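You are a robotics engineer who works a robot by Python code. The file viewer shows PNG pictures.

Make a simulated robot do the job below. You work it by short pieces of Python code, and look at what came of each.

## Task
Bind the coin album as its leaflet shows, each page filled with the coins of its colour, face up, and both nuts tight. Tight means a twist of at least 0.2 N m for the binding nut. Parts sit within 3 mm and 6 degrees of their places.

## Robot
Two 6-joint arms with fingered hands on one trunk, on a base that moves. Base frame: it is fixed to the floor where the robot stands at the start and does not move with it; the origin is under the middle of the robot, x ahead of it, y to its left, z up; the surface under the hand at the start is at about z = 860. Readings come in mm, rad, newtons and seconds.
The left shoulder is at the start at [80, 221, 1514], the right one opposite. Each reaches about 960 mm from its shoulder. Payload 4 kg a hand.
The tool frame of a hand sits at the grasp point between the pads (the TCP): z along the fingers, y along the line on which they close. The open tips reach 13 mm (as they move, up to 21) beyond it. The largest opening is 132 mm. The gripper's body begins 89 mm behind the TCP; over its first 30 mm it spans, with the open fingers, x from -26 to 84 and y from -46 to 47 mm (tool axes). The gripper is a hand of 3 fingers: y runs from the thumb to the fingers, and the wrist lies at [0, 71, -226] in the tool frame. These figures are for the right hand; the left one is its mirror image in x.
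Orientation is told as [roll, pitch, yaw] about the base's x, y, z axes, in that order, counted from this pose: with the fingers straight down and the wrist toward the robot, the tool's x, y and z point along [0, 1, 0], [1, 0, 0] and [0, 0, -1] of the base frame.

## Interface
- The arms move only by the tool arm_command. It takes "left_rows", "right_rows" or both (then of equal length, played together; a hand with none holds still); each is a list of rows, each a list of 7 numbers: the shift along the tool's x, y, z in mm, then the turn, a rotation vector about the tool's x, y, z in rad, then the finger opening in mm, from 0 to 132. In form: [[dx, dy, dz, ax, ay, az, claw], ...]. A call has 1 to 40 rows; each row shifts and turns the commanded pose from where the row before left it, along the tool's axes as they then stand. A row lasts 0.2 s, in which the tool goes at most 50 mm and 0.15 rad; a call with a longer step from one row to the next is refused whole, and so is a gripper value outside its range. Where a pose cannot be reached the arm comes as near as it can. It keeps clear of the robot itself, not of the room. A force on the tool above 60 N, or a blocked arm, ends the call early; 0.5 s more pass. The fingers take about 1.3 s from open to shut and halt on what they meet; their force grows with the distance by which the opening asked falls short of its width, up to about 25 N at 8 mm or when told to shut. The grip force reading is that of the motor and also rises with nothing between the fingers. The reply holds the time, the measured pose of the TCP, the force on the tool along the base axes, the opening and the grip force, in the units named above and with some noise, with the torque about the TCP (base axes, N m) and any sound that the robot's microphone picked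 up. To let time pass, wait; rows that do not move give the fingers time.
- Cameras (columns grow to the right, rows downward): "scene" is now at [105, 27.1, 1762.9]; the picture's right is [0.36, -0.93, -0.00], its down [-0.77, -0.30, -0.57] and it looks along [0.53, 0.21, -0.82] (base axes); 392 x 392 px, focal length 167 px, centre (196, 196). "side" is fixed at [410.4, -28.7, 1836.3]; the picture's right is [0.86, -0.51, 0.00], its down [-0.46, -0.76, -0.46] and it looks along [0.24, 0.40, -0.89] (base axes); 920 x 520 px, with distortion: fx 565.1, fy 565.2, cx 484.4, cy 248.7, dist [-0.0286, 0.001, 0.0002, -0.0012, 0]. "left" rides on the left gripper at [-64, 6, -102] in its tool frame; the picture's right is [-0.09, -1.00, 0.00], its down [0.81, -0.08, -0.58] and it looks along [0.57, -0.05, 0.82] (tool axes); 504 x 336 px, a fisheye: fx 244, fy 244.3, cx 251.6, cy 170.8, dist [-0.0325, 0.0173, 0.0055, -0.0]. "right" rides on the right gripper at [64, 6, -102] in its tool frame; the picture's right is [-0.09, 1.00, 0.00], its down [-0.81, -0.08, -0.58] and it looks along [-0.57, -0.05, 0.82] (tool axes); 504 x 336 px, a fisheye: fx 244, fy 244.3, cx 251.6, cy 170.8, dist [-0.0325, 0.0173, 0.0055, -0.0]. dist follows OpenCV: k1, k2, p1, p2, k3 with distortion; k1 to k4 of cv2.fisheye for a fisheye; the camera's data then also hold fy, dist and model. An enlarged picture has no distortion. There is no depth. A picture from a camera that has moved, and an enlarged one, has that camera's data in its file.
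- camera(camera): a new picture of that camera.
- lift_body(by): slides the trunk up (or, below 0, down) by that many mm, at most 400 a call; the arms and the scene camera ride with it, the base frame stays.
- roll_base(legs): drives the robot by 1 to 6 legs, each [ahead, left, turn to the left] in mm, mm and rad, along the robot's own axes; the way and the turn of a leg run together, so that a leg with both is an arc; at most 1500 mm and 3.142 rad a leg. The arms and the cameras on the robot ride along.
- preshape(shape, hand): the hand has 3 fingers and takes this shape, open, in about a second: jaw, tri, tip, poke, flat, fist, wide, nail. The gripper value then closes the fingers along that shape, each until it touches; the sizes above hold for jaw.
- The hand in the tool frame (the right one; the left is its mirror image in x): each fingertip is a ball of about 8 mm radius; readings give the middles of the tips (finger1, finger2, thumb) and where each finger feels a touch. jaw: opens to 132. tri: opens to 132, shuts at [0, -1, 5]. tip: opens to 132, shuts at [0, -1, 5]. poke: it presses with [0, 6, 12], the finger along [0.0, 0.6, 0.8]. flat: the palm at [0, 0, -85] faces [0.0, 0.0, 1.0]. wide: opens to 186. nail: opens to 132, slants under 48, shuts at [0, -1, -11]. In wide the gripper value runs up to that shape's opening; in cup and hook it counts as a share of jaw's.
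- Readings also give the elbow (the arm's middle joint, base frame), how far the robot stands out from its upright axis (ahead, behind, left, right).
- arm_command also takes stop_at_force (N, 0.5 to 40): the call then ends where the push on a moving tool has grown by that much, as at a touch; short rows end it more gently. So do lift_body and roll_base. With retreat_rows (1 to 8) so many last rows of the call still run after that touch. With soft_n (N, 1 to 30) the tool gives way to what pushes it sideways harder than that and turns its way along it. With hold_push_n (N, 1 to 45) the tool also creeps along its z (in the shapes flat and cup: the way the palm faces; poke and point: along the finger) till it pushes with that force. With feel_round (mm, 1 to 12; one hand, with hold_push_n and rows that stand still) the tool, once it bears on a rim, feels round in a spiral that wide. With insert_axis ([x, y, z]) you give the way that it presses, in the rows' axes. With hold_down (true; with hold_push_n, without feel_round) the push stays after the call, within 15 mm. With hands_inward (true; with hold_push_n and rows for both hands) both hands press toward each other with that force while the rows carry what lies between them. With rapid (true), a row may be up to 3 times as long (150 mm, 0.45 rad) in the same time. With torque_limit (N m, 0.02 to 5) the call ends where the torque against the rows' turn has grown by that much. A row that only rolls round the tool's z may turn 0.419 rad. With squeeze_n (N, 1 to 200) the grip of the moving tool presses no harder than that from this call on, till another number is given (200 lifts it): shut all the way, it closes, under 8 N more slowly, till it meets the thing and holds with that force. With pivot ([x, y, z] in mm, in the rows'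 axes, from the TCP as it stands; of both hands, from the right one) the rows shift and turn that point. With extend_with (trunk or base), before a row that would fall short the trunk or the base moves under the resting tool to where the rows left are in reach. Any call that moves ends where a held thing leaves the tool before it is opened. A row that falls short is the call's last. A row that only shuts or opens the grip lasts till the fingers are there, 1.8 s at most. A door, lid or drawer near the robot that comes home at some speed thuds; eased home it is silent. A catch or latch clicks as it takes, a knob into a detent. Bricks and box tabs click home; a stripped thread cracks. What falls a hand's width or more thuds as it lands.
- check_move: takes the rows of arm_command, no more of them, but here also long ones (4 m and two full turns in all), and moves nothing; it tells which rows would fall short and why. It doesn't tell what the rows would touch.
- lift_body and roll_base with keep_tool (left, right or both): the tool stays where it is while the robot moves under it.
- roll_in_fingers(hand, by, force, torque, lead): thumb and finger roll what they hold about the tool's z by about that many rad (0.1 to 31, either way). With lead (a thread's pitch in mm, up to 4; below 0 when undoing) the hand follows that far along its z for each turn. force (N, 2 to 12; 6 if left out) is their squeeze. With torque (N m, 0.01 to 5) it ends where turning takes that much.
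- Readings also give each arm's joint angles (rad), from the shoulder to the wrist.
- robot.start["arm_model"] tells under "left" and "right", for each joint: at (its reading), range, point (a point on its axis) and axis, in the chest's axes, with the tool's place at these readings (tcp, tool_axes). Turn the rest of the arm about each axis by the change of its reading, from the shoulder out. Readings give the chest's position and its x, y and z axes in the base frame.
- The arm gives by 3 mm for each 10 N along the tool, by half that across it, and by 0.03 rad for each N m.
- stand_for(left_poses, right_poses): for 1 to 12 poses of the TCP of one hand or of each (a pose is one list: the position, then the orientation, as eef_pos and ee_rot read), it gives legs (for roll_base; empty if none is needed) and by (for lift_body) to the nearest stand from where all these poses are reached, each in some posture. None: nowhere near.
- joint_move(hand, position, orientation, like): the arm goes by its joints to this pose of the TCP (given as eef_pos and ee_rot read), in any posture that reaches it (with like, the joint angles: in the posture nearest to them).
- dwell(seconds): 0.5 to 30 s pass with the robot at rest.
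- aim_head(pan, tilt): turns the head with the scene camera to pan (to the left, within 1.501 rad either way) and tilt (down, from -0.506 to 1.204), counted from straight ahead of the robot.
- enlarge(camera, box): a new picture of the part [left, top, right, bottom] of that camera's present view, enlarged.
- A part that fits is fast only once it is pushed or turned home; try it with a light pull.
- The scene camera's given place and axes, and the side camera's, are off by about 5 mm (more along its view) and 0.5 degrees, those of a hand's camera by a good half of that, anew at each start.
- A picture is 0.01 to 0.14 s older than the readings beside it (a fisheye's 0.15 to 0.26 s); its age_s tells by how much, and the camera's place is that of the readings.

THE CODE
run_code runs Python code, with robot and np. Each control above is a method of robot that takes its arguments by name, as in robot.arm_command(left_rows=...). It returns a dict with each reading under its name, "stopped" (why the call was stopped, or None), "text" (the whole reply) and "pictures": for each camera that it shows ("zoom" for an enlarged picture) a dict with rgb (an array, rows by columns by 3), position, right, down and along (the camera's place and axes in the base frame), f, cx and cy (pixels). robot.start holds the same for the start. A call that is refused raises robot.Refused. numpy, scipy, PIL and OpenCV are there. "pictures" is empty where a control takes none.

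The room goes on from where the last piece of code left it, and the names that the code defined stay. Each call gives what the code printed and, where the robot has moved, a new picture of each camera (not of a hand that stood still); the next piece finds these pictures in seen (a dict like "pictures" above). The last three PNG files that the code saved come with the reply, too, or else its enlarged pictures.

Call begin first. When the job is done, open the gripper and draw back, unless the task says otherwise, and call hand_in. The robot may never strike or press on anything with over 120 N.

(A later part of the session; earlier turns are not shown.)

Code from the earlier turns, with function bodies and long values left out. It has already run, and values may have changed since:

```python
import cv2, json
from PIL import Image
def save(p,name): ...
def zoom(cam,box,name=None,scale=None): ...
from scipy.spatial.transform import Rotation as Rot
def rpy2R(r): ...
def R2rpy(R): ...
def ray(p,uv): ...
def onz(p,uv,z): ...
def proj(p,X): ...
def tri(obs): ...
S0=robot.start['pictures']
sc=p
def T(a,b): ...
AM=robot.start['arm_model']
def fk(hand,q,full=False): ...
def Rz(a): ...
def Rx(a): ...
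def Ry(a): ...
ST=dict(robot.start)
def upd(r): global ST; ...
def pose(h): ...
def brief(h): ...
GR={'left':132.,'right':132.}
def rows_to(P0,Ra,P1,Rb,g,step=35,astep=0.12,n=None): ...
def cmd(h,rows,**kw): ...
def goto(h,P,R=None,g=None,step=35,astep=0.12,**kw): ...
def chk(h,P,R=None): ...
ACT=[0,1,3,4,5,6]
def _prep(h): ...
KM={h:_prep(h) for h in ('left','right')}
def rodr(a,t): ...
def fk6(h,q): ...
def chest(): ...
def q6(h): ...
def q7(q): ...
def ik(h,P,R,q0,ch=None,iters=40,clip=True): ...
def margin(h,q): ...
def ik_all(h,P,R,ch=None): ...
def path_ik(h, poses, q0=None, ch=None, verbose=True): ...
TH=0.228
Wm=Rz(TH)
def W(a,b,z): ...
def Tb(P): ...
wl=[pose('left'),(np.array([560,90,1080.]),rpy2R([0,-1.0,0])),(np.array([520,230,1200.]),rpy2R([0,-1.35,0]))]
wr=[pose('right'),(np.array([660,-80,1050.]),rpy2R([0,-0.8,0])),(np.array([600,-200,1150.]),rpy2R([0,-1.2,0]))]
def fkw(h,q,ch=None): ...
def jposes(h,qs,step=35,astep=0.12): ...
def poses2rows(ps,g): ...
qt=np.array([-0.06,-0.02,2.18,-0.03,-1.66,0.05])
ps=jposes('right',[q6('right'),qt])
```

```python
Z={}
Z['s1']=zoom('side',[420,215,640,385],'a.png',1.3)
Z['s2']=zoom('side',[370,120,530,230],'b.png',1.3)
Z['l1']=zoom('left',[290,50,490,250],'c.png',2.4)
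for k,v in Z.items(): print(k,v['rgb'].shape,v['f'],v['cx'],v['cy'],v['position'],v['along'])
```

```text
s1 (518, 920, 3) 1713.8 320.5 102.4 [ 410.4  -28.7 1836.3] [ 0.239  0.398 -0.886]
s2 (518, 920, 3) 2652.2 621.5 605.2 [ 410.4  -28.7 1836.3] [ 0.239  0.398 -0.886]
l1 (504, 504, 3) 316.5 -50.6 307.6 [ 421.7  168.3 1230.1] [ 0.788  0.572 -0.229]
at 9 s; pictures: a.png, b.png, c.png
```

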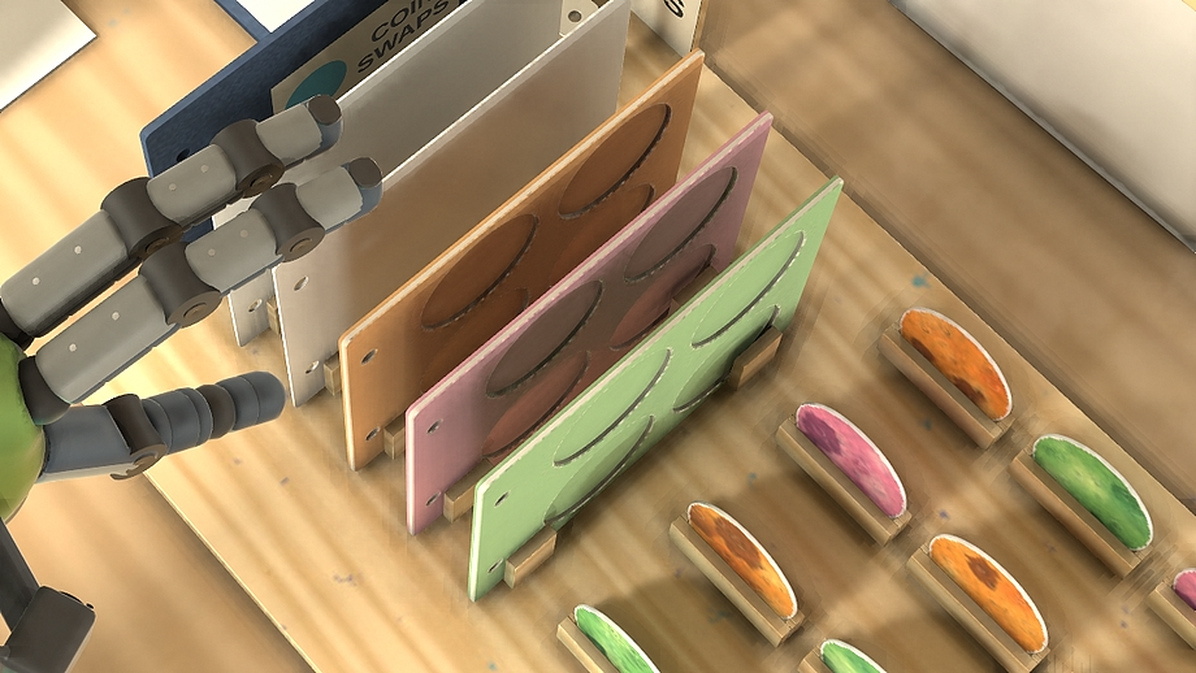

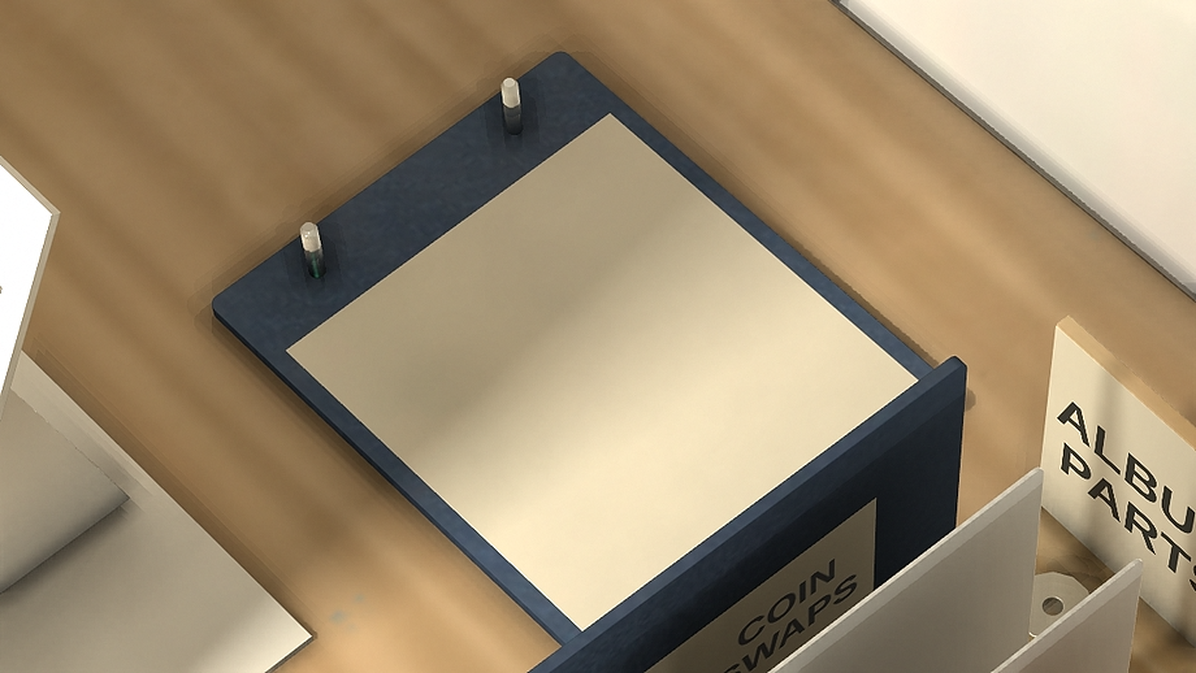

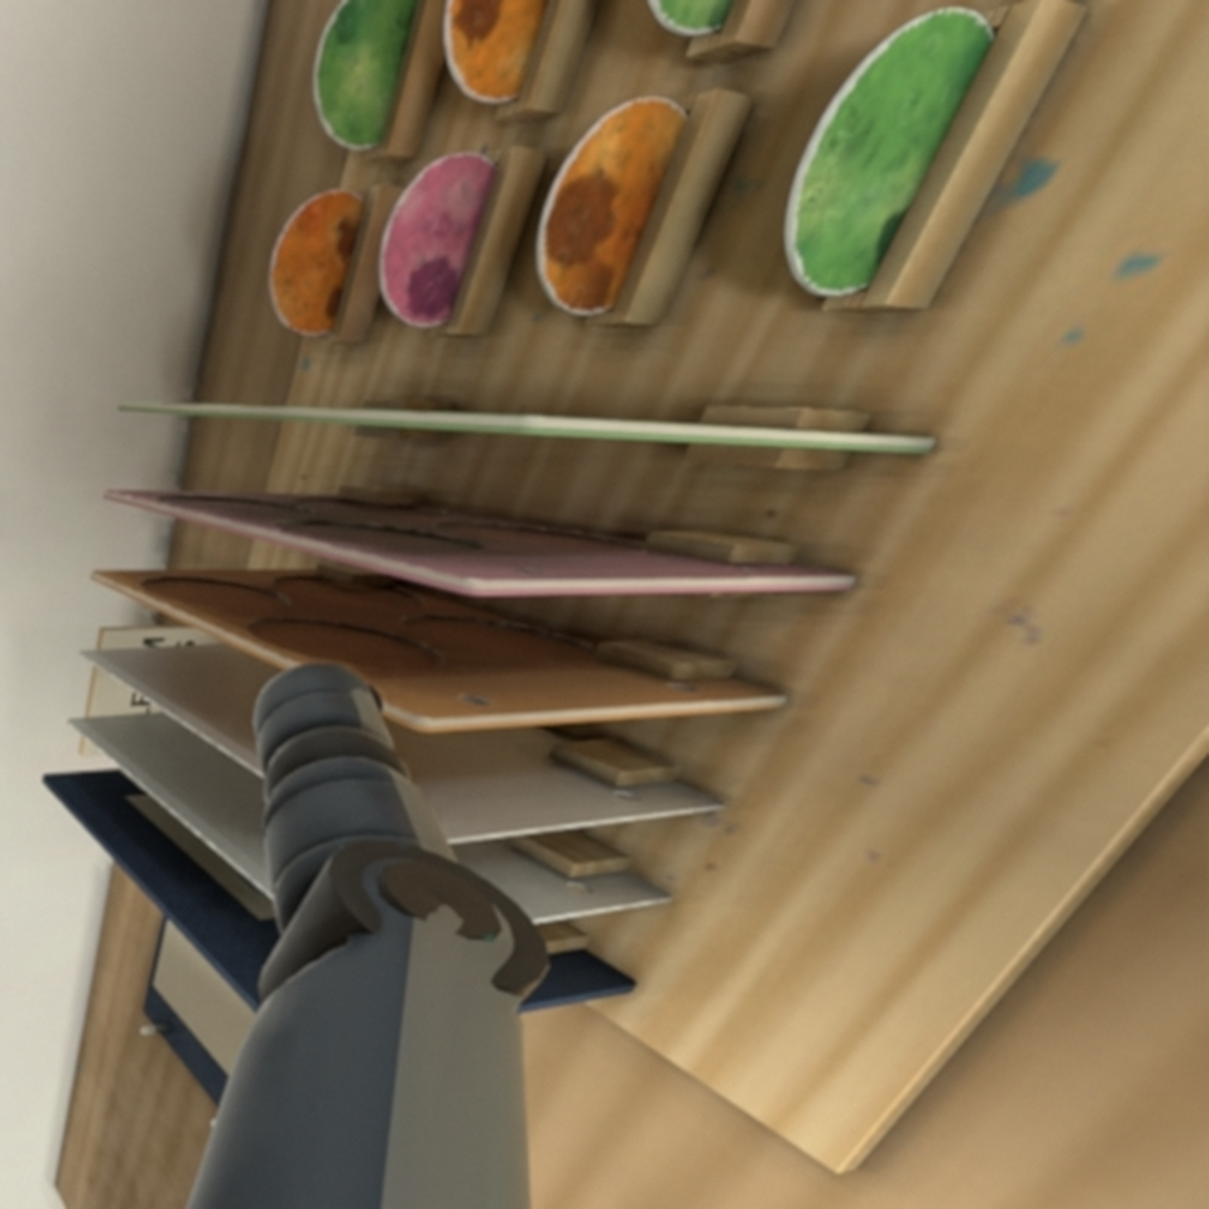

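```python
def T2(name,a,b):
    X,e=tri([(Z['s1'],np.array(a)/1.3),(Z['l1'],np.array(b)/2.4)]); print(name,Tb(X).round(1),np.round(e,1)); return X
T2('green far top',[840,180],[119,407]);T2('green near top',[478,487],[530,423]);T2('green near bot',[471,599],[935,443])
T2('pink far top',[769,115],[105,493]);T2('pink near top',[409,414],[472,587]);T2('pink near bot',[411,534],[855,581])
T2('or far top',[701,52],[92,575]);T2('or near top',[342,341],[424,724]);T2('or near bot',[352,469],[786,702])
T2('s1 near bot',[294,406],[724,804]);T2('s2 near bot',[240,346],[671,898])
X,e=tri([(Z['s2'],np.array([958,358])/1.3),(Z['l1'],np.array([43,778])/2.4)]);print('cover far top',Tb(X),e)
X,e=tri([(Z['s2'],np.array([510,83])/1.3),(Z['l1'],np.array([143,1031])/2.4)]);print('post far top',Tb(X),e)
print(Tb(onz(Z['s2'],np.array([[209,303],[562,48],[316,272],[514,128],[286,350],[611,113]])/1.3,860)))
```

```text
green far top [ 796.8   52.8 1029.9] [4. 4.]
green near top [ 599.1   60.3 1035.7] [3. 3.]
green near bot [601.4  60.6 882.4] [3.7 3.7]
pink far top [ 797.2   91.7 1031.3] [3.2 3.2]
pink near top [ 599.4   98.6 1037.6] [2.8 2.8]
pink near bot [601.1  99.  888. ] [3.8 3.8]
or far top [ 798.5  131.2 1031.7] [3.3 3.3]
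or near top [ 600.7  136.9 1038.2] [1.7 1.7]
or near bot [600.4 136.8 894.9] [3.3 3.3]
s1 near bot [598.7 171.9 905.5] [2. 2.]
s2 near bot [599.9 209.  906.7] [1.7 1.7]
cover far top [ 806.685  248.823 1041.121] [1.850463704302077, 1.850463704302123]
post far top [845.672 495.163 908.697] [1.6628643911667813, 1.6628643911668932]
[[731.779 526.556 860.   ]
 [894.524 524.904 860.   ]
 [766.812 510.906 860.   ]
 [857.982 509.936 860.   ]
 [738.231 493.018 860.   ]
 [887.291 490.915 860.   ]]
at 9 s; pictures: none, as the robot has not moved
```

```python
import time
r=upd(robot.aim_head(pan=0.228,tilt=1.2))
Z['f1']=zoom('scene',[80,120,310,350],'a.png',2.8)
print(Z['f1']['position'])
p=robot.camera(camera='scene')['pictures']['scene']; Z['f0']=p
Image.fromarray(p['rgb']).resize((1176,1176),Image.LANCZOS).save('b.png')
```

```text
[  88.2   13.  1747.3]
at 10 s; pictures: scene, side, a.png, b.png
```

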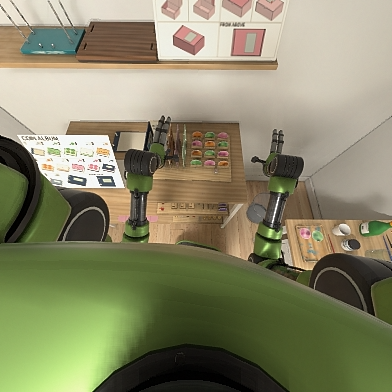

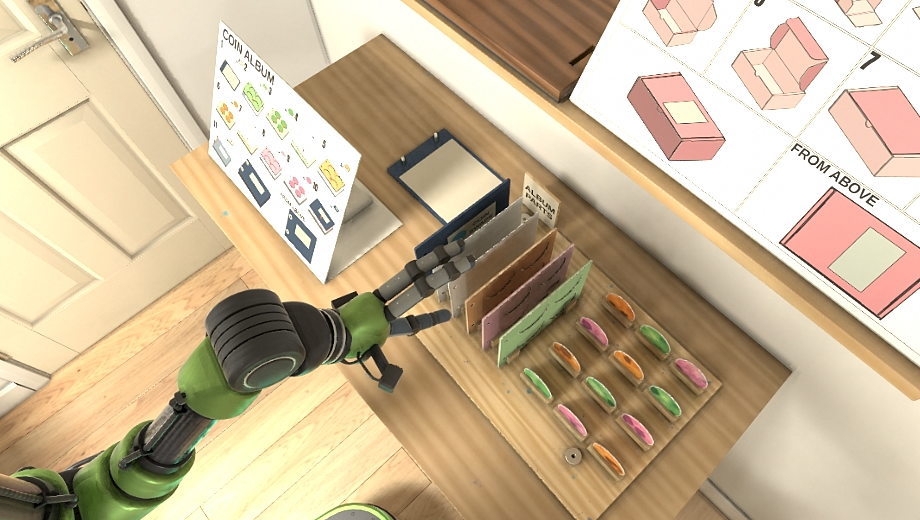

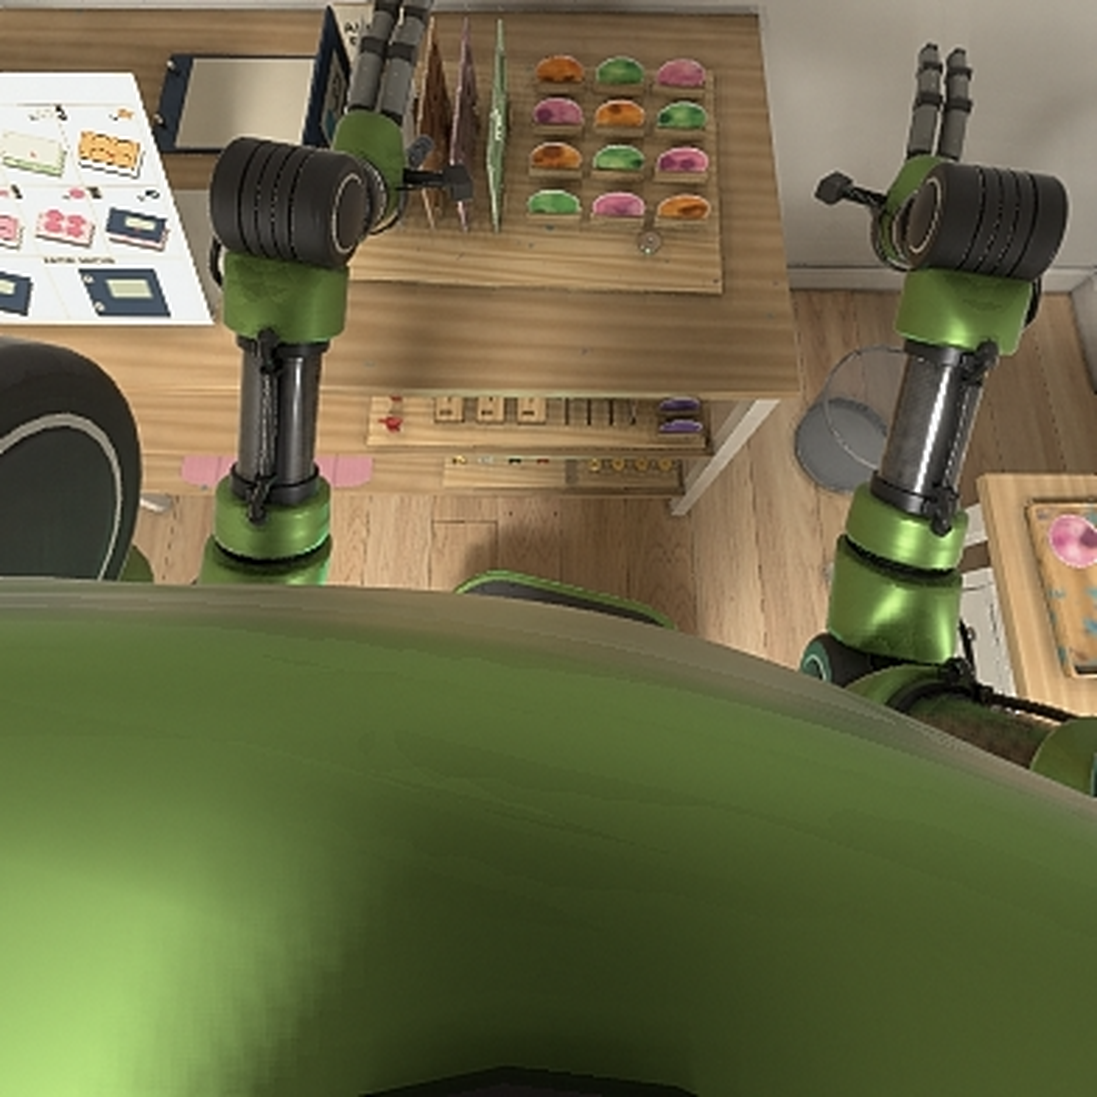

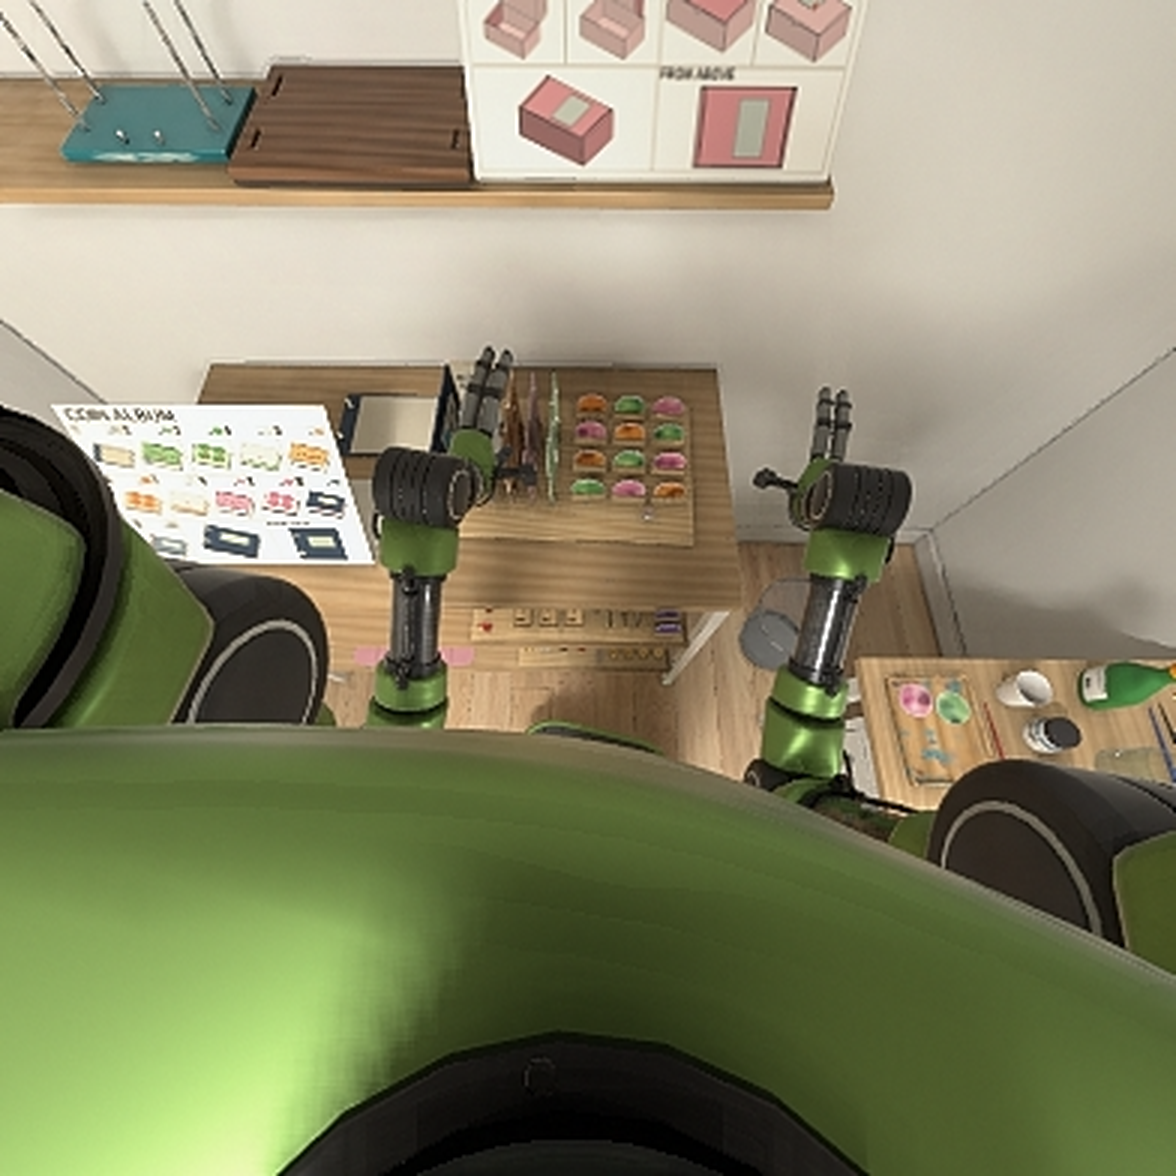

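```python
f=Z['f1']
print('leg foot',Tb(onz(f,np.array([[672,515],[684,515],[140,500],[160,510]])/2.8,0)))
print('table edge',Tb(onz(f,np.array([[797,395],[400,393],[765,12]])/2.8,850)))
for z in (200,300): print('low shelf',z,Tb(onz(f,np.array([[400,494],[680,494]])/2.8,z)))
for z in (500,600): print('mid shelf',z,Tb(onz(f,np.array([[400,455],[700,457]])/2.8,z)))
for z in (200,300): print('base',z,onz(sc,np.array([[497,945],[520,885],[550,865],[610,882],[665,908],[688,945],[690,1000]])/3,z).round(0))
X,e=tri([(f,np.array([977,475])/2.8),(seen['scene'],[286,219])]); 
for z in (700,800): print('2nd table',Tb(onz(f,np.array([[977,475],[1020,715]])/2.8,z)))
print(robot.stand_for(left_poses=[[*W(858,510,900),0,0,TH+np.pi],[*W(767,510,900),0,0,TH+np.pi]])['text'])
```

```text
leg foot [[ 409.234 -265.881    0.   ]
 [ 409.219 -292.109    0.   ]
 [ 442.872  903.225    0.   ]
 [ 420.814  855.284    0.   ]]
table edge [[ 395.526 -296.129  850.   ]
 [ 398.32   175.244  850.   ]
 [ 983.201 -314.721  850.   ]]
low shelf 200 [[ 413.85   293.047  200.   ]
 [ 413.535 -254.131  200.   ]]
low shelf 300 [[ 392.846  273.638  300.   ]
 [ 392.551 -238.177  300.   ]]
mid shelf 500 [[ 413.911  239.176  500.   ]
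 [ 410.339 -241.766  500.   ]]
mid shelf 600 [[ 387.85   219.417  600.   ]
 [ 384.565 -222.966  600.   ]]
base 200 [[   6.  238.  200.]
 [ 146.  240.  200.]
 [ 218.  184.  200.]
 [ 240.   17.  200.]
 [ 236. -138.  200.]
 [ 181. -214.  200.]
 [  77. -246.  200.]]
base 300 [[  12.  225.  300.]
 [ 143.  227.  300.]
 [ 211.  174.  300.]
 [ 231.   18.  300.]
 [ 228. -127.  300.]
 [ 176. -199.  300.]
 [  79. -229.  300.]]
2nd table [[ 333.946 -572.064  700.   ]
 [  40.707 -567.333  700.   ]]
2nd table [[ 310.544 -518.136  800.   ]
 [  45.305 -513.857  800.   ]]
legs: [[0.0, 225.0, 0.0], [0.0, 0.0, -0.262]]
by: -300.0
at 10 s; pictures: scene, side
```

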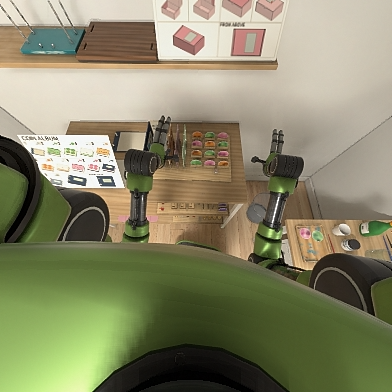

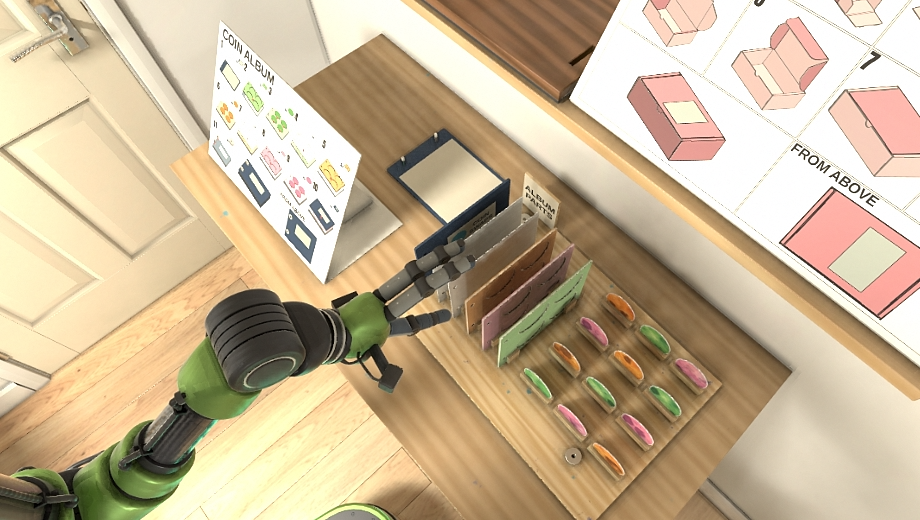

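```python
def sd_box(X,lo,hi):
    lo=np.array(lo,float);hi=np.array(hi,float); d=np.abs(X-(lo+hi)/2)-(hi-lo)/2
    return np.linalg.norm(np.maximum(d,0),axis=1)+np.minimum(d.max(1),0)
def sd_leaf(X):
    o=np.array([476,0,862.]); s=np.array([630-476,0,1140-862.]); L=np.linalg.norm(s); s/=L; n=np.array([s[2],0,-s[0]])
    Y=np.stack([(X-o)@s,X[:,1],(X-o)@n],1); return sd_box(Y,[0,393,-3],[L,825,5])
ENV={'table':([396,-310,0],[990,880,853]),'board':([530,-215,850],[885,290,865]),'rack':([596,50,860],[810,256,1046]),'coins':([610,-200,860],[850,35,932]),
 'sign':([855,160,860],[885,275,975]),'shelf':([762,-310,1318],[1000,900,1700]),'wall':([993,-2000,0],[1200,2000,2500]),'leafbase':([476,397,850],[672,825,868]),'strut':([560,440,860],[660,790,1000]),
 'table2':([-900,-1300,0],[340,-510,900]),'album':([730,318,850],[897,530,866])}
def hand_spheres(h,g):
    s=1 if h=='right' else -1; yt=g/2+8; zt=5 if g<=132 else 5-(g-132)*0.33
    S=[]
    for x,sg in ((12,1),(-12,1),(0,-1)):
        yk=max(36,35+(yt-35)*0.65)
        pl=np.array([[x,sg*33,-89],[x,sg*yk,-45],[x,sg*yt,zt]])
        for a,b in zip(pl[:-1],pl[1:]):
            for t in (0,.33,.66): S.append([*(a+(b-a)*t),11])
        S.append([*pl[-1],8.5])
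    S+=[[0,12,-112,38],[0,-12,-112,38],[0,4,-145,42],[0,25,-173,44],[0,48,-200,44],[s*66,6,-106,22],[s*45,6,-125,16]]
    return np.array(S,float)
def arm_spheres(h,q,g,ch=None,extra=None):
    cp,cR=ch or chest(); p,r,pts,axs=fk6(h,q); P=cp+cR@p;R=cR@r;pts=cp+pts@cR.T; axs=axs@cR.T
    H=hand_spheres(h,g)
    if extra is not None: H=np.vstack([H,extra])
    S=[np.c_[P+H[:,:3]@R.T,H[:,3]]]
    w=pts[4]; el=pts[2]; sh=pts[1]; f=-axs[3] if np.dot(axs[3],w-el)>0 else axs[3]
    L=[[*(w+axs[4]*t),50] for t in(-18,18)]+[[*(w+f*t),rr] for t,rr in((50,52),(90,50),(125,38),(160,35),(195,35),(230,42),(270,48))]
    L+=[[*(el+axs[2]*t),58] for t in(-20,20)]+[[*(el+(sh-el)*t),55] for t in(.25,.5,.75)]
    return np.vstack(S+[np.array(L)])
def clear(S,skip=()):
    X=Tb(S[:,:3]); res={k:(sd_box(X,*v)-S[:,3]).min() for k,v in ENV.items() if k not in skip}
    res['leaflet']=(sd_leaf(X)-S[:,3]).min(); k=min(res,key=res.get); return round(float(res[k]),1),k
def sclear(S1,S2): return float((np.linalg.norm(S1[:,None,:3]-S2[None,:,:3],axis=2)-S1[:,None,3]-S2[None,:,3]).min())
def stand(a,b,psi,z): return (W(a,b,z)+Rz(TH+psi)@[4,0,0],Rz(TH+psi))
def RT(z,y):
    z=np.array(z,float);z/=np.linalg.norm(z);y=np.array(y,float);y-=z*(y@z);y/=np.linalg.norm(y); return Wm@np.stack([np.cross(y,z),y,z],1)
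# page placing with the right hand
for b in (150,200,250):
  for psi,a in ((0,128),(0.25,103)):
    for z in (1250,1350,1450):
        ch=stand(a,b,psi,z); out=[]
        for P in (W(812,420,858),W(812,420,960)):
            s=ik_all('right',P,RT([0,0,-1],[-1,0,0]),ch)
            out.append([(round(margin('right',q),2),clear(arm_spheres('right',q,160,ch),('table','album')),q.round(1)) for q in s[:1]])
        print(b,psi,z,out)
```

```text
150 0 1250 [[], []]
150 0 1350 [[], []]
150 0 1450 [[], []]
150 0.25 1250 [[(0.56, (-9.3, 'rack'), array([-0.5,  1. ,  0.6, -0.5, -1.1, -2.3]))], [(0.58, (7.2, 'leaflet'), array([-0.5,  1.1,  0.8, -0.5, -1.4, -2.4]))]]
150 0.25 1350 [[], [(0.57, (16.8, 'leaflet'), array([-0.5,  1. ,  0.6, -0.5, -1.1, -2.3]))]]
150 0.25 1450 [[], []]
200 0 1250 [[(0.48, (5.1, 'rack'), array([-0.7,  1.1,  0.5, -0.5, -1.1, -2.3]))], [(0.54, (3.9, 'leaflet'), array([-0.7,  1.1,  0.7, -0.4, -1.3, -2.5]))]]
200 0 1350 [[], [(0.49, (15.6, 'leaflet'), array([-0.7,  1.1,  0.5, -0.5, -1.1, -2.3]))]]
200 0 1450 [[], []]
200 0.25 1250 [[(0.56, (-6.4, 'rack'), array([-0.4,  0.9,  0.9, -0.4, -1.3, -2.4]))], [(0.47, (0.7, 'rack'), array([-0.4,  1. ,  1.1, -0.4, -1.5, -2.5]))]]
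200 0.25 1350 [[(0.57, (13.3, 'leaflet'), array([-0.4,  0.9,  0.6, -0.5, -1. , -2.3]))], [(0.56, (5.4, 'leaflet'), array([-0.4,  0.9,  0.9, -0.4, -1.3, -2.4]))]]
200 0.25 1450 [[], [(0.58, (22.0, 'leaflet'), array([-0.4,  0.9,  0.6, -0.5, -1. , -2.3]))]]
250 0 1250 [[(0.53, (5.6, 'rack'), array([-0.6,  0.9,  0.9, -0.4, -1.2, -2.5]))], [(0.44, (-2.6, 'leaflet'), array([-0.6,  1. ,  1. , -0.4, -1.4, -2.6]))]]
250 0 1350 [[(0.46, (7.3, 'leaflet'), array([-0.6,  0.9,  0.5, -0.5, -0.9, -2.3]))], [(0.52, (2.7, 'leaflet'), array([-0.6,  0.9,  0.9, -0.4, -1.2, -2.5]))]]
250 0 1450 [[], [(0.47, (22.7, 'leaflet'), array([-0.6,  0.9,  0.5, -0.5, -0.9, -2.3]))]]
250 0.25 1250 [[(0.47, (6.3, 'rack'), array([-0.4,  0.8,  1.1, -0.4, -1.3, -2.5]))], [(0.38, (-1.9, 'leaflet'), array([-0.4,  0.9,  1.2, -0.4, -1.5, -2.6]))]]
250 0.25 1350 [[(0.58, (13.5, 'rack'), array([-0.4,  0.7,  0.9, -0.4, -1.1, -2.4]))], [(0.46, (-2.1, 'leaflet'), array([-0.4,  0.8,  1.1, -0.4, -1.3, -2.5]))]]
250 0.25 1450 [[], [(0.58, (9.5, 'leaflet'), array([-0.4,  0.7,  0.9, -0.4, -1.1, -2.4]))]]
at 10 s; pictures: none, as the robot has not moved
```

```python
def RB(z,y):
    z=np.array(z,float);z/=np.linalg.norm(z);y=np.array(y,float);y-=z*(y@z);y/=np.linalg.norm(y); return np.stack([np.cross(y,z),y,z],1)
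EXTRA={'left':None,'right':None}
def other(h): return 'left' if h=='right' else 'right'
def jcheck(h,qs,g=None,skip=(),ch=None,n=None,qo=None):
    g=GR[h] if g is None else g; o=other(h)
    So=arm_spheres(o,q6(o) if qo is None else qo,GR[o],ch,EXTRA[o]); best=(999,''); bs=999; mg=9
    for qa,qb in zip(qs[:-1],qs[1:]):
        qa=np.array(qa);qb=np.array(qb); m=n or int(np.abs(qb-qa).max()/0.06)+2
        for t in np.linspace(0,1,m):
            q=qa+(qb-qa)*t; S=arm_spheres(h,q,g,ch,EXTRA[h]); best=min(best,clear(S,skip)); bs=min(bs,sclear(S,So)); mg=min(mg,margin(h,q))
    return best,round(bs,1),round(mg,2)
def jgo(h,qs,g=None,skip=(),minc=8,mins=8,step=35,astep=0.12,**kw):
    g=GR[h] if g is None else g
    qs=[q6(h)]+[np.array(q) for q in qs]; c=jcheck(h,qs,g,skip)
    if c[0][0]<minc or c[1]<mins: raise Exception('too near %s'%(c,))
    cmd(h,poses2rows(jposes(h,qs,step,astep),g),**kw); return c
Pq=np.array([520,90,1260.]);Rq=RB([1,-0.3,0],[0,-1,0])
s=ik_all('left',Pq,Rq)
for q in s: print(q.round(2),jcheck('left',[q6('left'),q]))
```

```text
[-0.58 -0.31  2.34 -1.29 -1.05 -0.53] ((86.4, 'rack'), 131.7, 0.07)
[-0.58 -0.31  2.34  1.85  1.05  2.61] ((89.6, 'rack'), 131.7, 0.07)
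at 10 s; pictures: none, as the robot has not moved
```

```python
jgo('left',[s[0]]); brief('left')
def grip(h,g,**kw):
    return cmd(h,[[0,0,0,0,0,0,g]],**kw)
def zoom_at(cam,X,half,name=None,scale=None,aspect=None):
    p=robot.camera(camera=cam)['pictures'][cam]; u=proj(p,X)[0]; H,Wd=p['rgb'].shape[:2]
    hx=half; hy=half*H/Wd if aspect is None else half*aspect
    cx=np.clip(u[0],hx,Wd-hx); cy=np.clip(u[1],hy,H-hy)
    return zoom(cam,[int(round(cx-hx)),int(round(cy-hy)),int(round(cx+hx)),int(round(cy+hy))],name,scale)
def draw_tool(p,h,im=None):
    P,R=pose(h); im=p['rgb'].copy() if im is None else im
    for t in ST[h+'_fingertips']:
        u=proj(p,P+R@np.array(t))[0]; cv2.circle(im,tuple(np.round(u).astype(int).tolist()),2,(255,0,0),-1)
    for z in range(-120,21,20):
        for y in range(-100,101,20):
            u=proj(p,P+R@np.array([0,y,z]))[0]; cv2.circle(im,tuple(np.round(u).astype(int).tolist()),1,(0,0,255),-1)
    return im
ims=[]
def shot():
    P,R=pose('left'); p=zoom_at('side',P+R@[0,0,-45],200); ims.append(draw_tool(p,'left')[:,150:770]); print(ST['left_shape'],ST['left_width'],ST['left_fingertips'],ST['left_gripper_force'])
grip('left',4); shot()
grip('left',62); shot()
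upd(robot.preshape(shape='wide',hand='left')); GR['left']=186; shot()
grip('left',157); shot()
Image.fromarray(np.vstack([np.hstack(ims[:2]),np.hstack(ims[2:])])).save('a.png')
```

```text
left t 14.3 pos [ 522.4   88.6 1258.3] rot [ 1.57  -0.006 -1.864] F [-0.5  0.4  0.3] w 132.0 g 0.1 q [-0.58 -0.32  0.    2.34 -1.29 -1.05 -0.52] stop None
jaw 4.7 [[-11.3, 10.5, 4.2], [11.5, 10.8, 5.5], [0.6, -11.0, 3.7]] 0.0
jaw 60.9 [[-12.2, 38.9, 5.3], [11.4, 38.4, 5.0], [0.6, -39.4, 4.3]] 0.2
wide 184.6 [[-12.1, 100.3, -12.3], [12.3, 101.1, -11.7], [-0.6, -102.9, -13.6]] 0.1
wide 154.7 [[-12.1, 84.6, -1.4], [11.5, 84.9, -0.8], [0.3, -85.6, -1.8]] 0.0
at 23 s; pictures: scene, left, side, a.png
```

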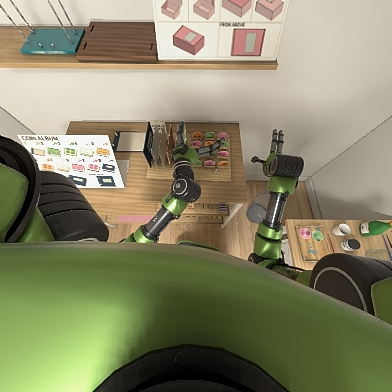

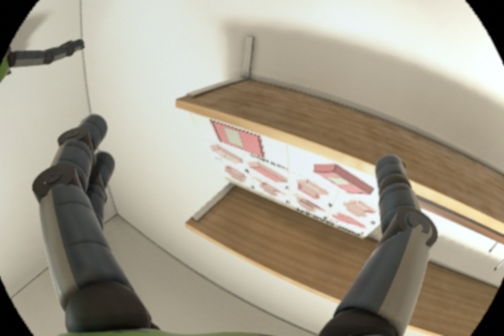

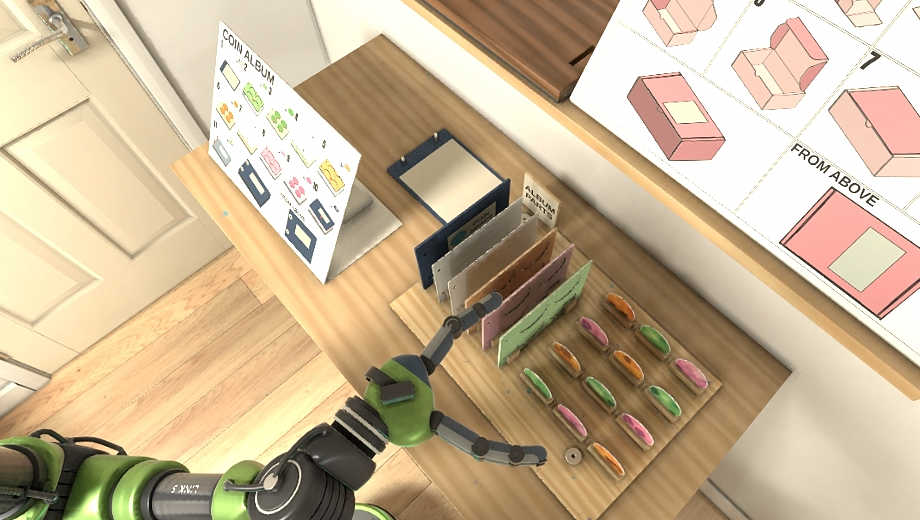

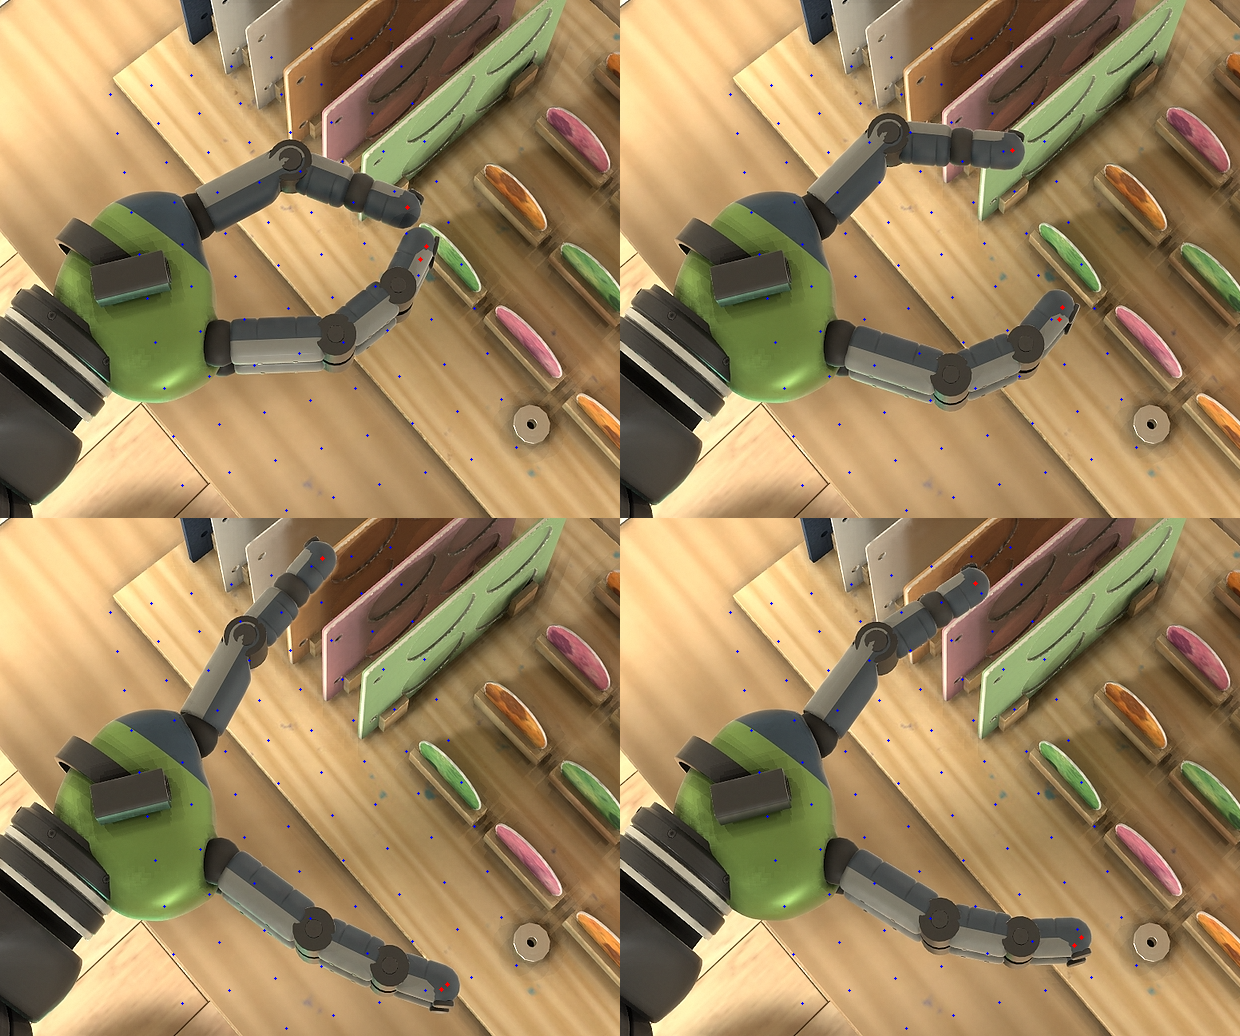

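```python
upd(robot.preshape(shape='jaw',hand='left')); GR['left']=132
A=[];B=[]
for i in range(8):
    r=robot.camera(camera='left'); p=r['pictures']['left']; A.append([*p['position'],*p['along'],*p['right']])
print(r.keys())
for i in range(8):
    r=upd(robot.dwell(seconds=0.5)); B.append([*r['left_eef_pos'],*r['left_ee_rot'],*r['left_contact_force']])
np.set_printoptions(precision=4)
print(np.array(A));print(np.array(B)); print(r['left_joint angles'],r['left_eef_pos'])
np.set_printoptions(precision=3)
```

```text
dict_keys(['stopped', 'text', 'taken', 'pictures'])
[[ 423.4     114.9    1194.5       0.801    -0.183     0.57      0.2873    0.9529   -0.0979]
 [ 423.4     114.9    1194.5       0.801    -0.183     0.57      0.2873    0.9529   -0.0979]
 [ 423.4     114.9    1194.5       0.801    -0.183     0.57      0.2873    0.9529   -0.0979]
 [ 423.4     114.9    1194.5       0.801    -0.183     0.57      0.2873    0.9529   -0.0979]
 [ 423.4     114.9    1194.5       0.801    -0.183     0.57      0.2873    0.9529   -0.0979]
 [ 423.4     114.9    1194.5       0.801    -0.183     0.57      0.2873    0.9529   -0.0979]
 [ 423.4     114.9    1194.5       0.801    -0.183     0.57      0.2873    0.9529   -0.0979]
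 [ 423.4     114.9    1194.5       0.801    -0.183     0.57      0.2873    0.9529   -0.0979]]
[[ 522.3     88.7   1258.3      1.57    -0.006   -1.864    0.5     -0.2      0.9  ]
 [ 522.3     88.7   1258.3      1.57    -0.006   -1.864    0.6     -0.3      0.5  ]
 [ 522.3     88.7   1258.3      1.57    -0.006   -1.864   -0.5     -0.4      0.7  ]
 [ 522.3     88.7   1258.3      1.57    -0.006   -1.864   -0.2      0.2      0.4  ]
 [ 522.3     88.7   1258.3      1.57    -0.006   -1.864   -0.7      0.3     -0.5  ]
 [ 522.3     88.7   1258.3      1.57    -0.006   -1.864   -0.3     -0.9      0.1  ]
 [ 522.3     88.7   1258.3      1.57    -0.006   -1.864    1.1      0.       0.2  ]
 [ 522.3     88.7   1258.3      1.57    -0.006   -1.864    0.      -0.2      0.5  ]]
[-0.583, -0.318, 0.0, 2.335, -1.29, -1.054, -0.52] [522.3, 88.7, 1258.3]
at 28 s; pictures: scene, left, side
```

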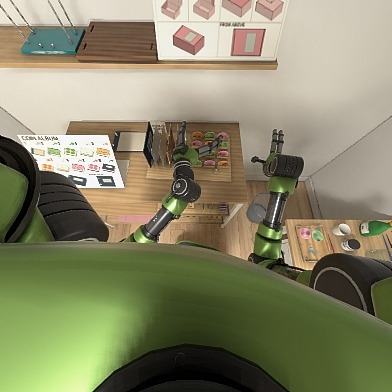

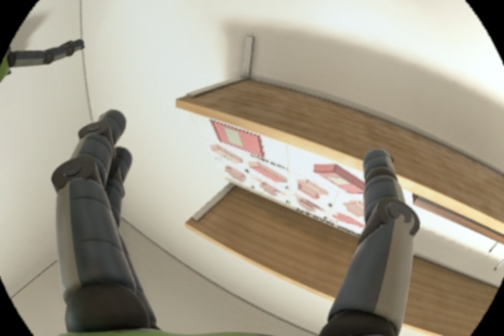

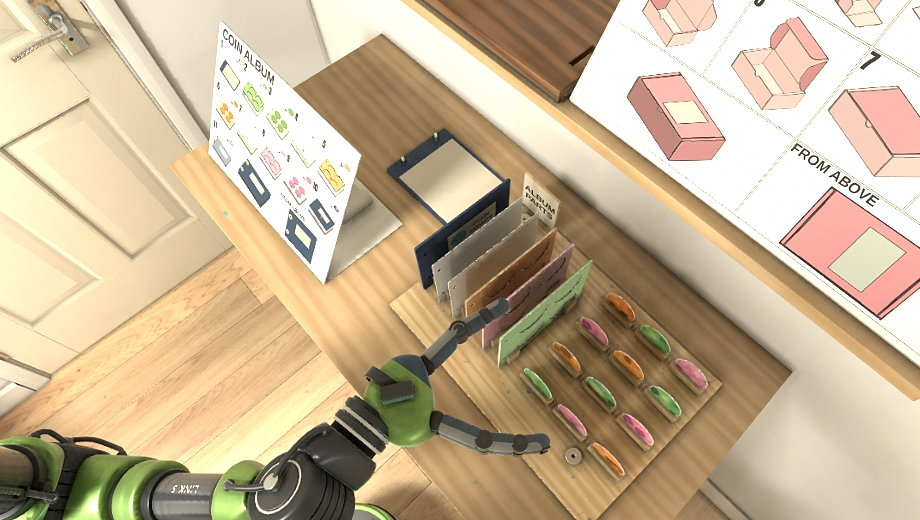

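```python
rng_=np.random.default_rng(0)
def body_clear(S,ch=None):
    cp,cR=ch or chest(); X=(S[:-5,:3]-cp)@cR
    return min((sd_box(X,[-200,-160,-900],[130,160,330])-S[:-5,3]).min(), 999)
def mk_valid(h,g,skip=(),minc=15,mins=20,ch=None,qo=None,mm=0.05):
    o=other(h); So=arm_spheres(o,q6(o) if qo is None else qo,GR[o],ch,EXTRA[o])
    def valid(q):
        if margin(h,q)<mm or abs(q[4])<0.22 or q[2]<0.25: return False
        S=arm_spheres(h,q,g,ch,EXTRA[h])
        return clear(S,skip)[0]>=minc and sclear(S,So)>=mins and body_clear(S,ch)>10
    return valid
WT=np.array([1.6,1.6,1.2,.8,.8,.6])
def seg_ok(valid,a,b,res=0.05):
    n=int(np.abs((b-a)*WT).max()/res)+1
    order=sorted(range(1,n+1),key=lambda i:-(i&-i))
    return all(valid(a+(b-a)*i/n) for i in order)
def plan(h,qg,g=None,qs=None,iters=1500,**kw):
    g=GR[h] if g is None else g; valid=mk_valid(h,g,**kw); qs=q6(h) if qs is None else np.array(qs); qg=np.array(qg)
    if not valid(qg): raise Exception('goal invalid %s'%(clear(arm_spheres(h,qg,g,kw.get('ch'),EXTRA[h]),kw.get('skip',())),))
    if seg_ok(valid,qs,qg): return [qg]
    if qs[4]*qg[4]<0: raise Exception('wrist flip needed')
    lo=np.maximum(np.minimum(qs,qg)-0.9,KM[h]['rng'][:,0]); hi=np.minimum(np.maximum(qs,qg)+0.9,KM[h]['rng'][:,1])
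    Ta=([qs],[-1]);Tb_=([qg],[-1]);sw=False
    def ext(T,q):
        i=int(np.argmin((((np.array(T[0])-q)*WT)**2).sum(1))); a=T[0][i]; d=np.linalg.norm((q-a)*WT); b=q if d<0.35 else a+(q-a)*0.35/d
        if seg_ok(valid,a,b): T[0].append(b);T[1].append(i); return 2 if d<0.35 else 1
        return 0
    def br(T):
        i=len(T[0])-1;o=[]
        while i>=0:o.append(T[0][i]);i=T[1][i]
        return o
    for it in range(iters):
        if ext(Ta,rng_.uniform(lo,hi)):
            r=1
            while r==1: r=ext(Tb_,Ta[0][-1])
            if r==2:
                p=br(Ta)[::-1]+br(Tb_)[1:]
                if sw:p=p[::-1]
                for k in range(60):
                    if len(p)<3:break
                    i,j=sorted(rng_.choice(len(p),2,replace=False))
                    if j-i>1 and seg_ok(valid,p[i],p[j]): p=p[:i+1]+p[j:]
                return p[1:]
        Ta,Tb_=Tb_,Ta;sw=not sw
    raise Exception('no path')
# nominal hand-eye
HE={}
for h in('left','right'):
    p=robot.camera(camera=h)['pictures'][h]; P,R=pose(h)
    HE[h]=(R.T@(p['position']-P),R.T@np.stack([p['right'],p['down'],p['along']],1)); print(h,HE[h][0],HE[h][1].T)
def look_pose(h,Tg,d,dist,roll):
    d=np.array(d,float);d/=np.linalg.norm(d); x=np.cross(d,[1,0.01,0]);x/=np.linalg.norm(x); Rc=np.stack([x,np.cross(d,x),d],1)@Rz(roll)
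    R=Rc@HE[h][1].T; return Tg-d*dist-R@HE[h][0],R
def cands(h,Tg,dist,n=300,tilt=(0,0.75),minc=25):
    valid=mk_valid(h,132,minc=minc,mm=0.15); out=[]
    for i in range(n):
        t=rng_.uniform(*tilt); az=rng_.uniform(-2,2); d=[np.sin(t)*np.cos(az),np.sin(t)*np.sin(az),-np.cos(t)]
        P,R=look_pose(h,Tg,d,dist,rng_.uniform(-np.pi,np.pi))
        q0=q6(h).copy(); q0[3]=0; q0[5]=rng_.choice([-2,0,2]); q0[4]=-1.2
        q,e=ik(h,P,R,q0,iters=25)
        if e<2e-3 and q[4]<0 and valid(q): out.append((q,R))
    return out
def spread(c,k):
    sel=[c[0]]
    while len(sel)<k: sel.append(max(c,key=lambda x:min(Rot.from_matrix(x[1].T@s[1]).magnitude() for s in sel)))
    return sorted(sel,key=lambda x:x[0][5])
t0=time.time(); TG=W(630,-100,875); cl=cands('left',TG,240,400); print(len(cl),time.time()-t0)
sl=spread(cl,9)
for q,R in sl: print(q.round(2),R2rpy(R).round(2))
```

```text
left [ -63.901    3.119 -102.201] [[-0.092 -0.996 -0.   ]
 [ 0.816 -0.075 -0.573]
 [ 0.571 -0.053  0.819]]
right [  64.729    5.689 -102.655] [[-0.094  0.996 -0.003]
 [-0.814 -0.078 -0.576]
 [-0.574 -0.051  0.817]]
61 6.060859441757202
[-0.39  0.27  1.5  -0.6  -1.21 -2.5 ] [-0.16  0.1  -2.89]
[-0.83  0.37  0.9  -1.57 -1.19 -2.33] [-1.13  0.32  2.75]
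[-0.52  0.79  0.61 -0.87 -1.57 -2.05] [-0.52  0.04 -2.46]
[-0.39  0.88  0.5  -0.59 -1.8  -1.59] [-0.38 -0.07 -1.82]
[-0.03  0.14  1.53  0.52 -1.77 -0.47] [-0.7  -0.75 -0.1 ]
[-0.03  0.09  1.56  0.94 -1.5   0.39] [-0.94 -0.23  0.82]
[-0.3   0.46  1.26  0.47 -1.82  0.71] [-0.32 -0.32  0.48]
[-0.25  0.18  1.59  0.61 -1.23  1.27] [-0.65 -0.14  1.35]
[-0.45  0.23  1.52 -0.16 -0.92  2.48] [-0.62 -0.06  2.23]
at 28 s; pictures: none, as the robot has not moved
```

```python
def he_now(h,p,st=None):
    st=st or ST; P=np.array(st[h+'_eef_pos']);R=rpy2R(st[h+'_ee_rot']); return R.T@(p['position']-P),R.T@np.stack([p['right'],p['down'],p['along']],1)
for h in('left','right'): print('start',h,he_now(h,S0[h],robot.start)[0])
def go(h,q,g=None,skip=(),minc=15,mins=20,mm=0.05,**kw):
    path=plan(h,q,g,skip=skip,minc=minc,mins=mins,mm=mm)
    return jgo(h,path,g,skip,minc=-99,mins=-99,**kw)
CAL={'left':[],'right':[]}
def calshot(h):
    upd(robot.dwell(seconds=0.6)); P,R=pose(h)
    full=robot.camera(camera=h)['pictures'][h]
    t=[zoom(h,[130,10,370,170]),zoom(h,[130,150,370,310])]
    CAL[h].append(dict(P=P,R=R,q=q6(h),full=full,tiles=t,ch=chest()))
    a,b=he_now(h,full); print(a.round(2),Rot.from_matrix(HE[h][1].T@b).as_rotvec().round(4),'fk',(fkw(h,q6(h))[0]-P).round(1),ST['stopped'])
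for q,R in sl:
    go('left',q); calshot('left')
ims=[cv2.resize(c['tiles'][0]['rgb'],(378,252)) for c in CAL['left']]
Image.fromarray(np.vstack([np.hstack(ims[i:i+3]) for i in (0,3,6)])).save('a.png')
```

```text
start left [ -63.755    5.627 -103.106]
start right [  64.803    3.898 -101.575]
Traceback (most recent call last):
  File "code19", line 16, in <module>
    go('left',q); calshot('left')
    ~~^^^^^^^^^^
  File "code19", line 6, in go
    path=plan(h,q,g,skip=skip,minc=minc,mins=mins,mm=mm)
  File "code18", line 46, in plan
    raise Exception('no path')
Exception: no path
at 28 s; pictures: none, as the robot has not moved
```

```python
S=arm_spheres('left',q6('left'),132); print(clear(S),body_clear(S),margin('left',q6('left')),sclear(S,arm_spheres('right',q6('right'),132)))
print(fkw('left',q6('left'))[2])
```

```text
(196.2, 'shelf') -11.588800985564475 0.2306300000000001 130.6586597641428
[[  77.835  220.5   1616.703]
 [  77.992  220.517 1513.002]
 [  10.973  265.29  1144.823]
 [ 106.994  201.957 1158.063]
 [ 281.982   86.472 1258.817]
 [ 346.306  114.109 1258.703]]
at 28 s; pictures: none, as the robot has not moved
```

```python
def body_clear(S,ch=None):
    cp,cR=ch or chest(); X=(S[:-5,:3]-cp)@cR
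    return min((sd_box(X,[-200,-150,-220],[120,150,330])-S[:-5,3]).min(),(sd_box(X,[-200,-110,-900],[60,110,-220])-S[:-5,3]).min())
def jgo(h,qs,g=None,skip=(),minc=8,mins=8,step=35,astep=0.12,**kw):
    g=GR[h] if g is None else g
    qs=[q6(h)]+[np.array(q) for q in qs]
    c=None
    if minc>-50:
        c=jcheck(h,qs,g,skip)
        if c[0][0]<minc or c[1]<mins: raise Exception('too near %s'%(c,))
    rows=poses2rows(jposes(h,qs,step,astep),g)
    for i in range(0,len(rows),40):
        t=robot.check_move(**{h+'_rows':rows[i:i+40]})['text']
        if 'every row is in reach' not in t: raise Exception(t)
        r=cmd(h,rows[i:i+40],**kw)
        if r['stopped']: raise Exception('stopped: '+r['stopped'])
    if np.abs(q6(h)-qs[-1]).max()>0.15: print('WARN posture',q6(h),qs[-1])
    return c
for q,R in sl:
    go('left',q); calshot('left')
ims=[cv2.resize(c['tiles'][0]['rgb'],(378,252)) for c in CAL['left']]
Image.fromarray(np.vstack([np.hstack(ims[i:i+3]) for i in (0,3,6)])).save('a.png')
```

```text
[ -66.23    5.85 -101.65] [-0.001 -0.002  0.001] fk [-3.5  0.5  2. ] None
[ -66.69    5.75 -100.5 ] [-0.    -0.001  0.001] fk [-2.8 -0.8  2.5] None
[ -66.43    5.4  -102.5 ] [-0.003 -0.001 -0.002] fk [-3.5  0.3  2.1] None
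[ -65.52    3.2  -103.95] [-0.001 -0.    -0.001] fk [-2.7  0.8  1.3] None
[ -63.67    7.14 -102.07] [-0.004  0.001 -0.002] fk [-2.  -0.4  3. ] None
[ -63.93    6.06 -102.71] [-0.002  0.    -0.001] fk [-2.9 -1.   2.8] None
[ -62.15    8.   -103.57] [-0.001  0.    -0.001] fk [-3.2 -0.2  2. ] None
[ -64.09    8.83 -103.19] [-0.001 -0.001  0.001] fk [-3.8  0.7  1.8] None
[ -64.22    8.43 -102.52] [-0.002  0.    -0.002] fk [-4.7  0.6  1.4] None
at 62 s; pictures: scene, left, side, a.png
```

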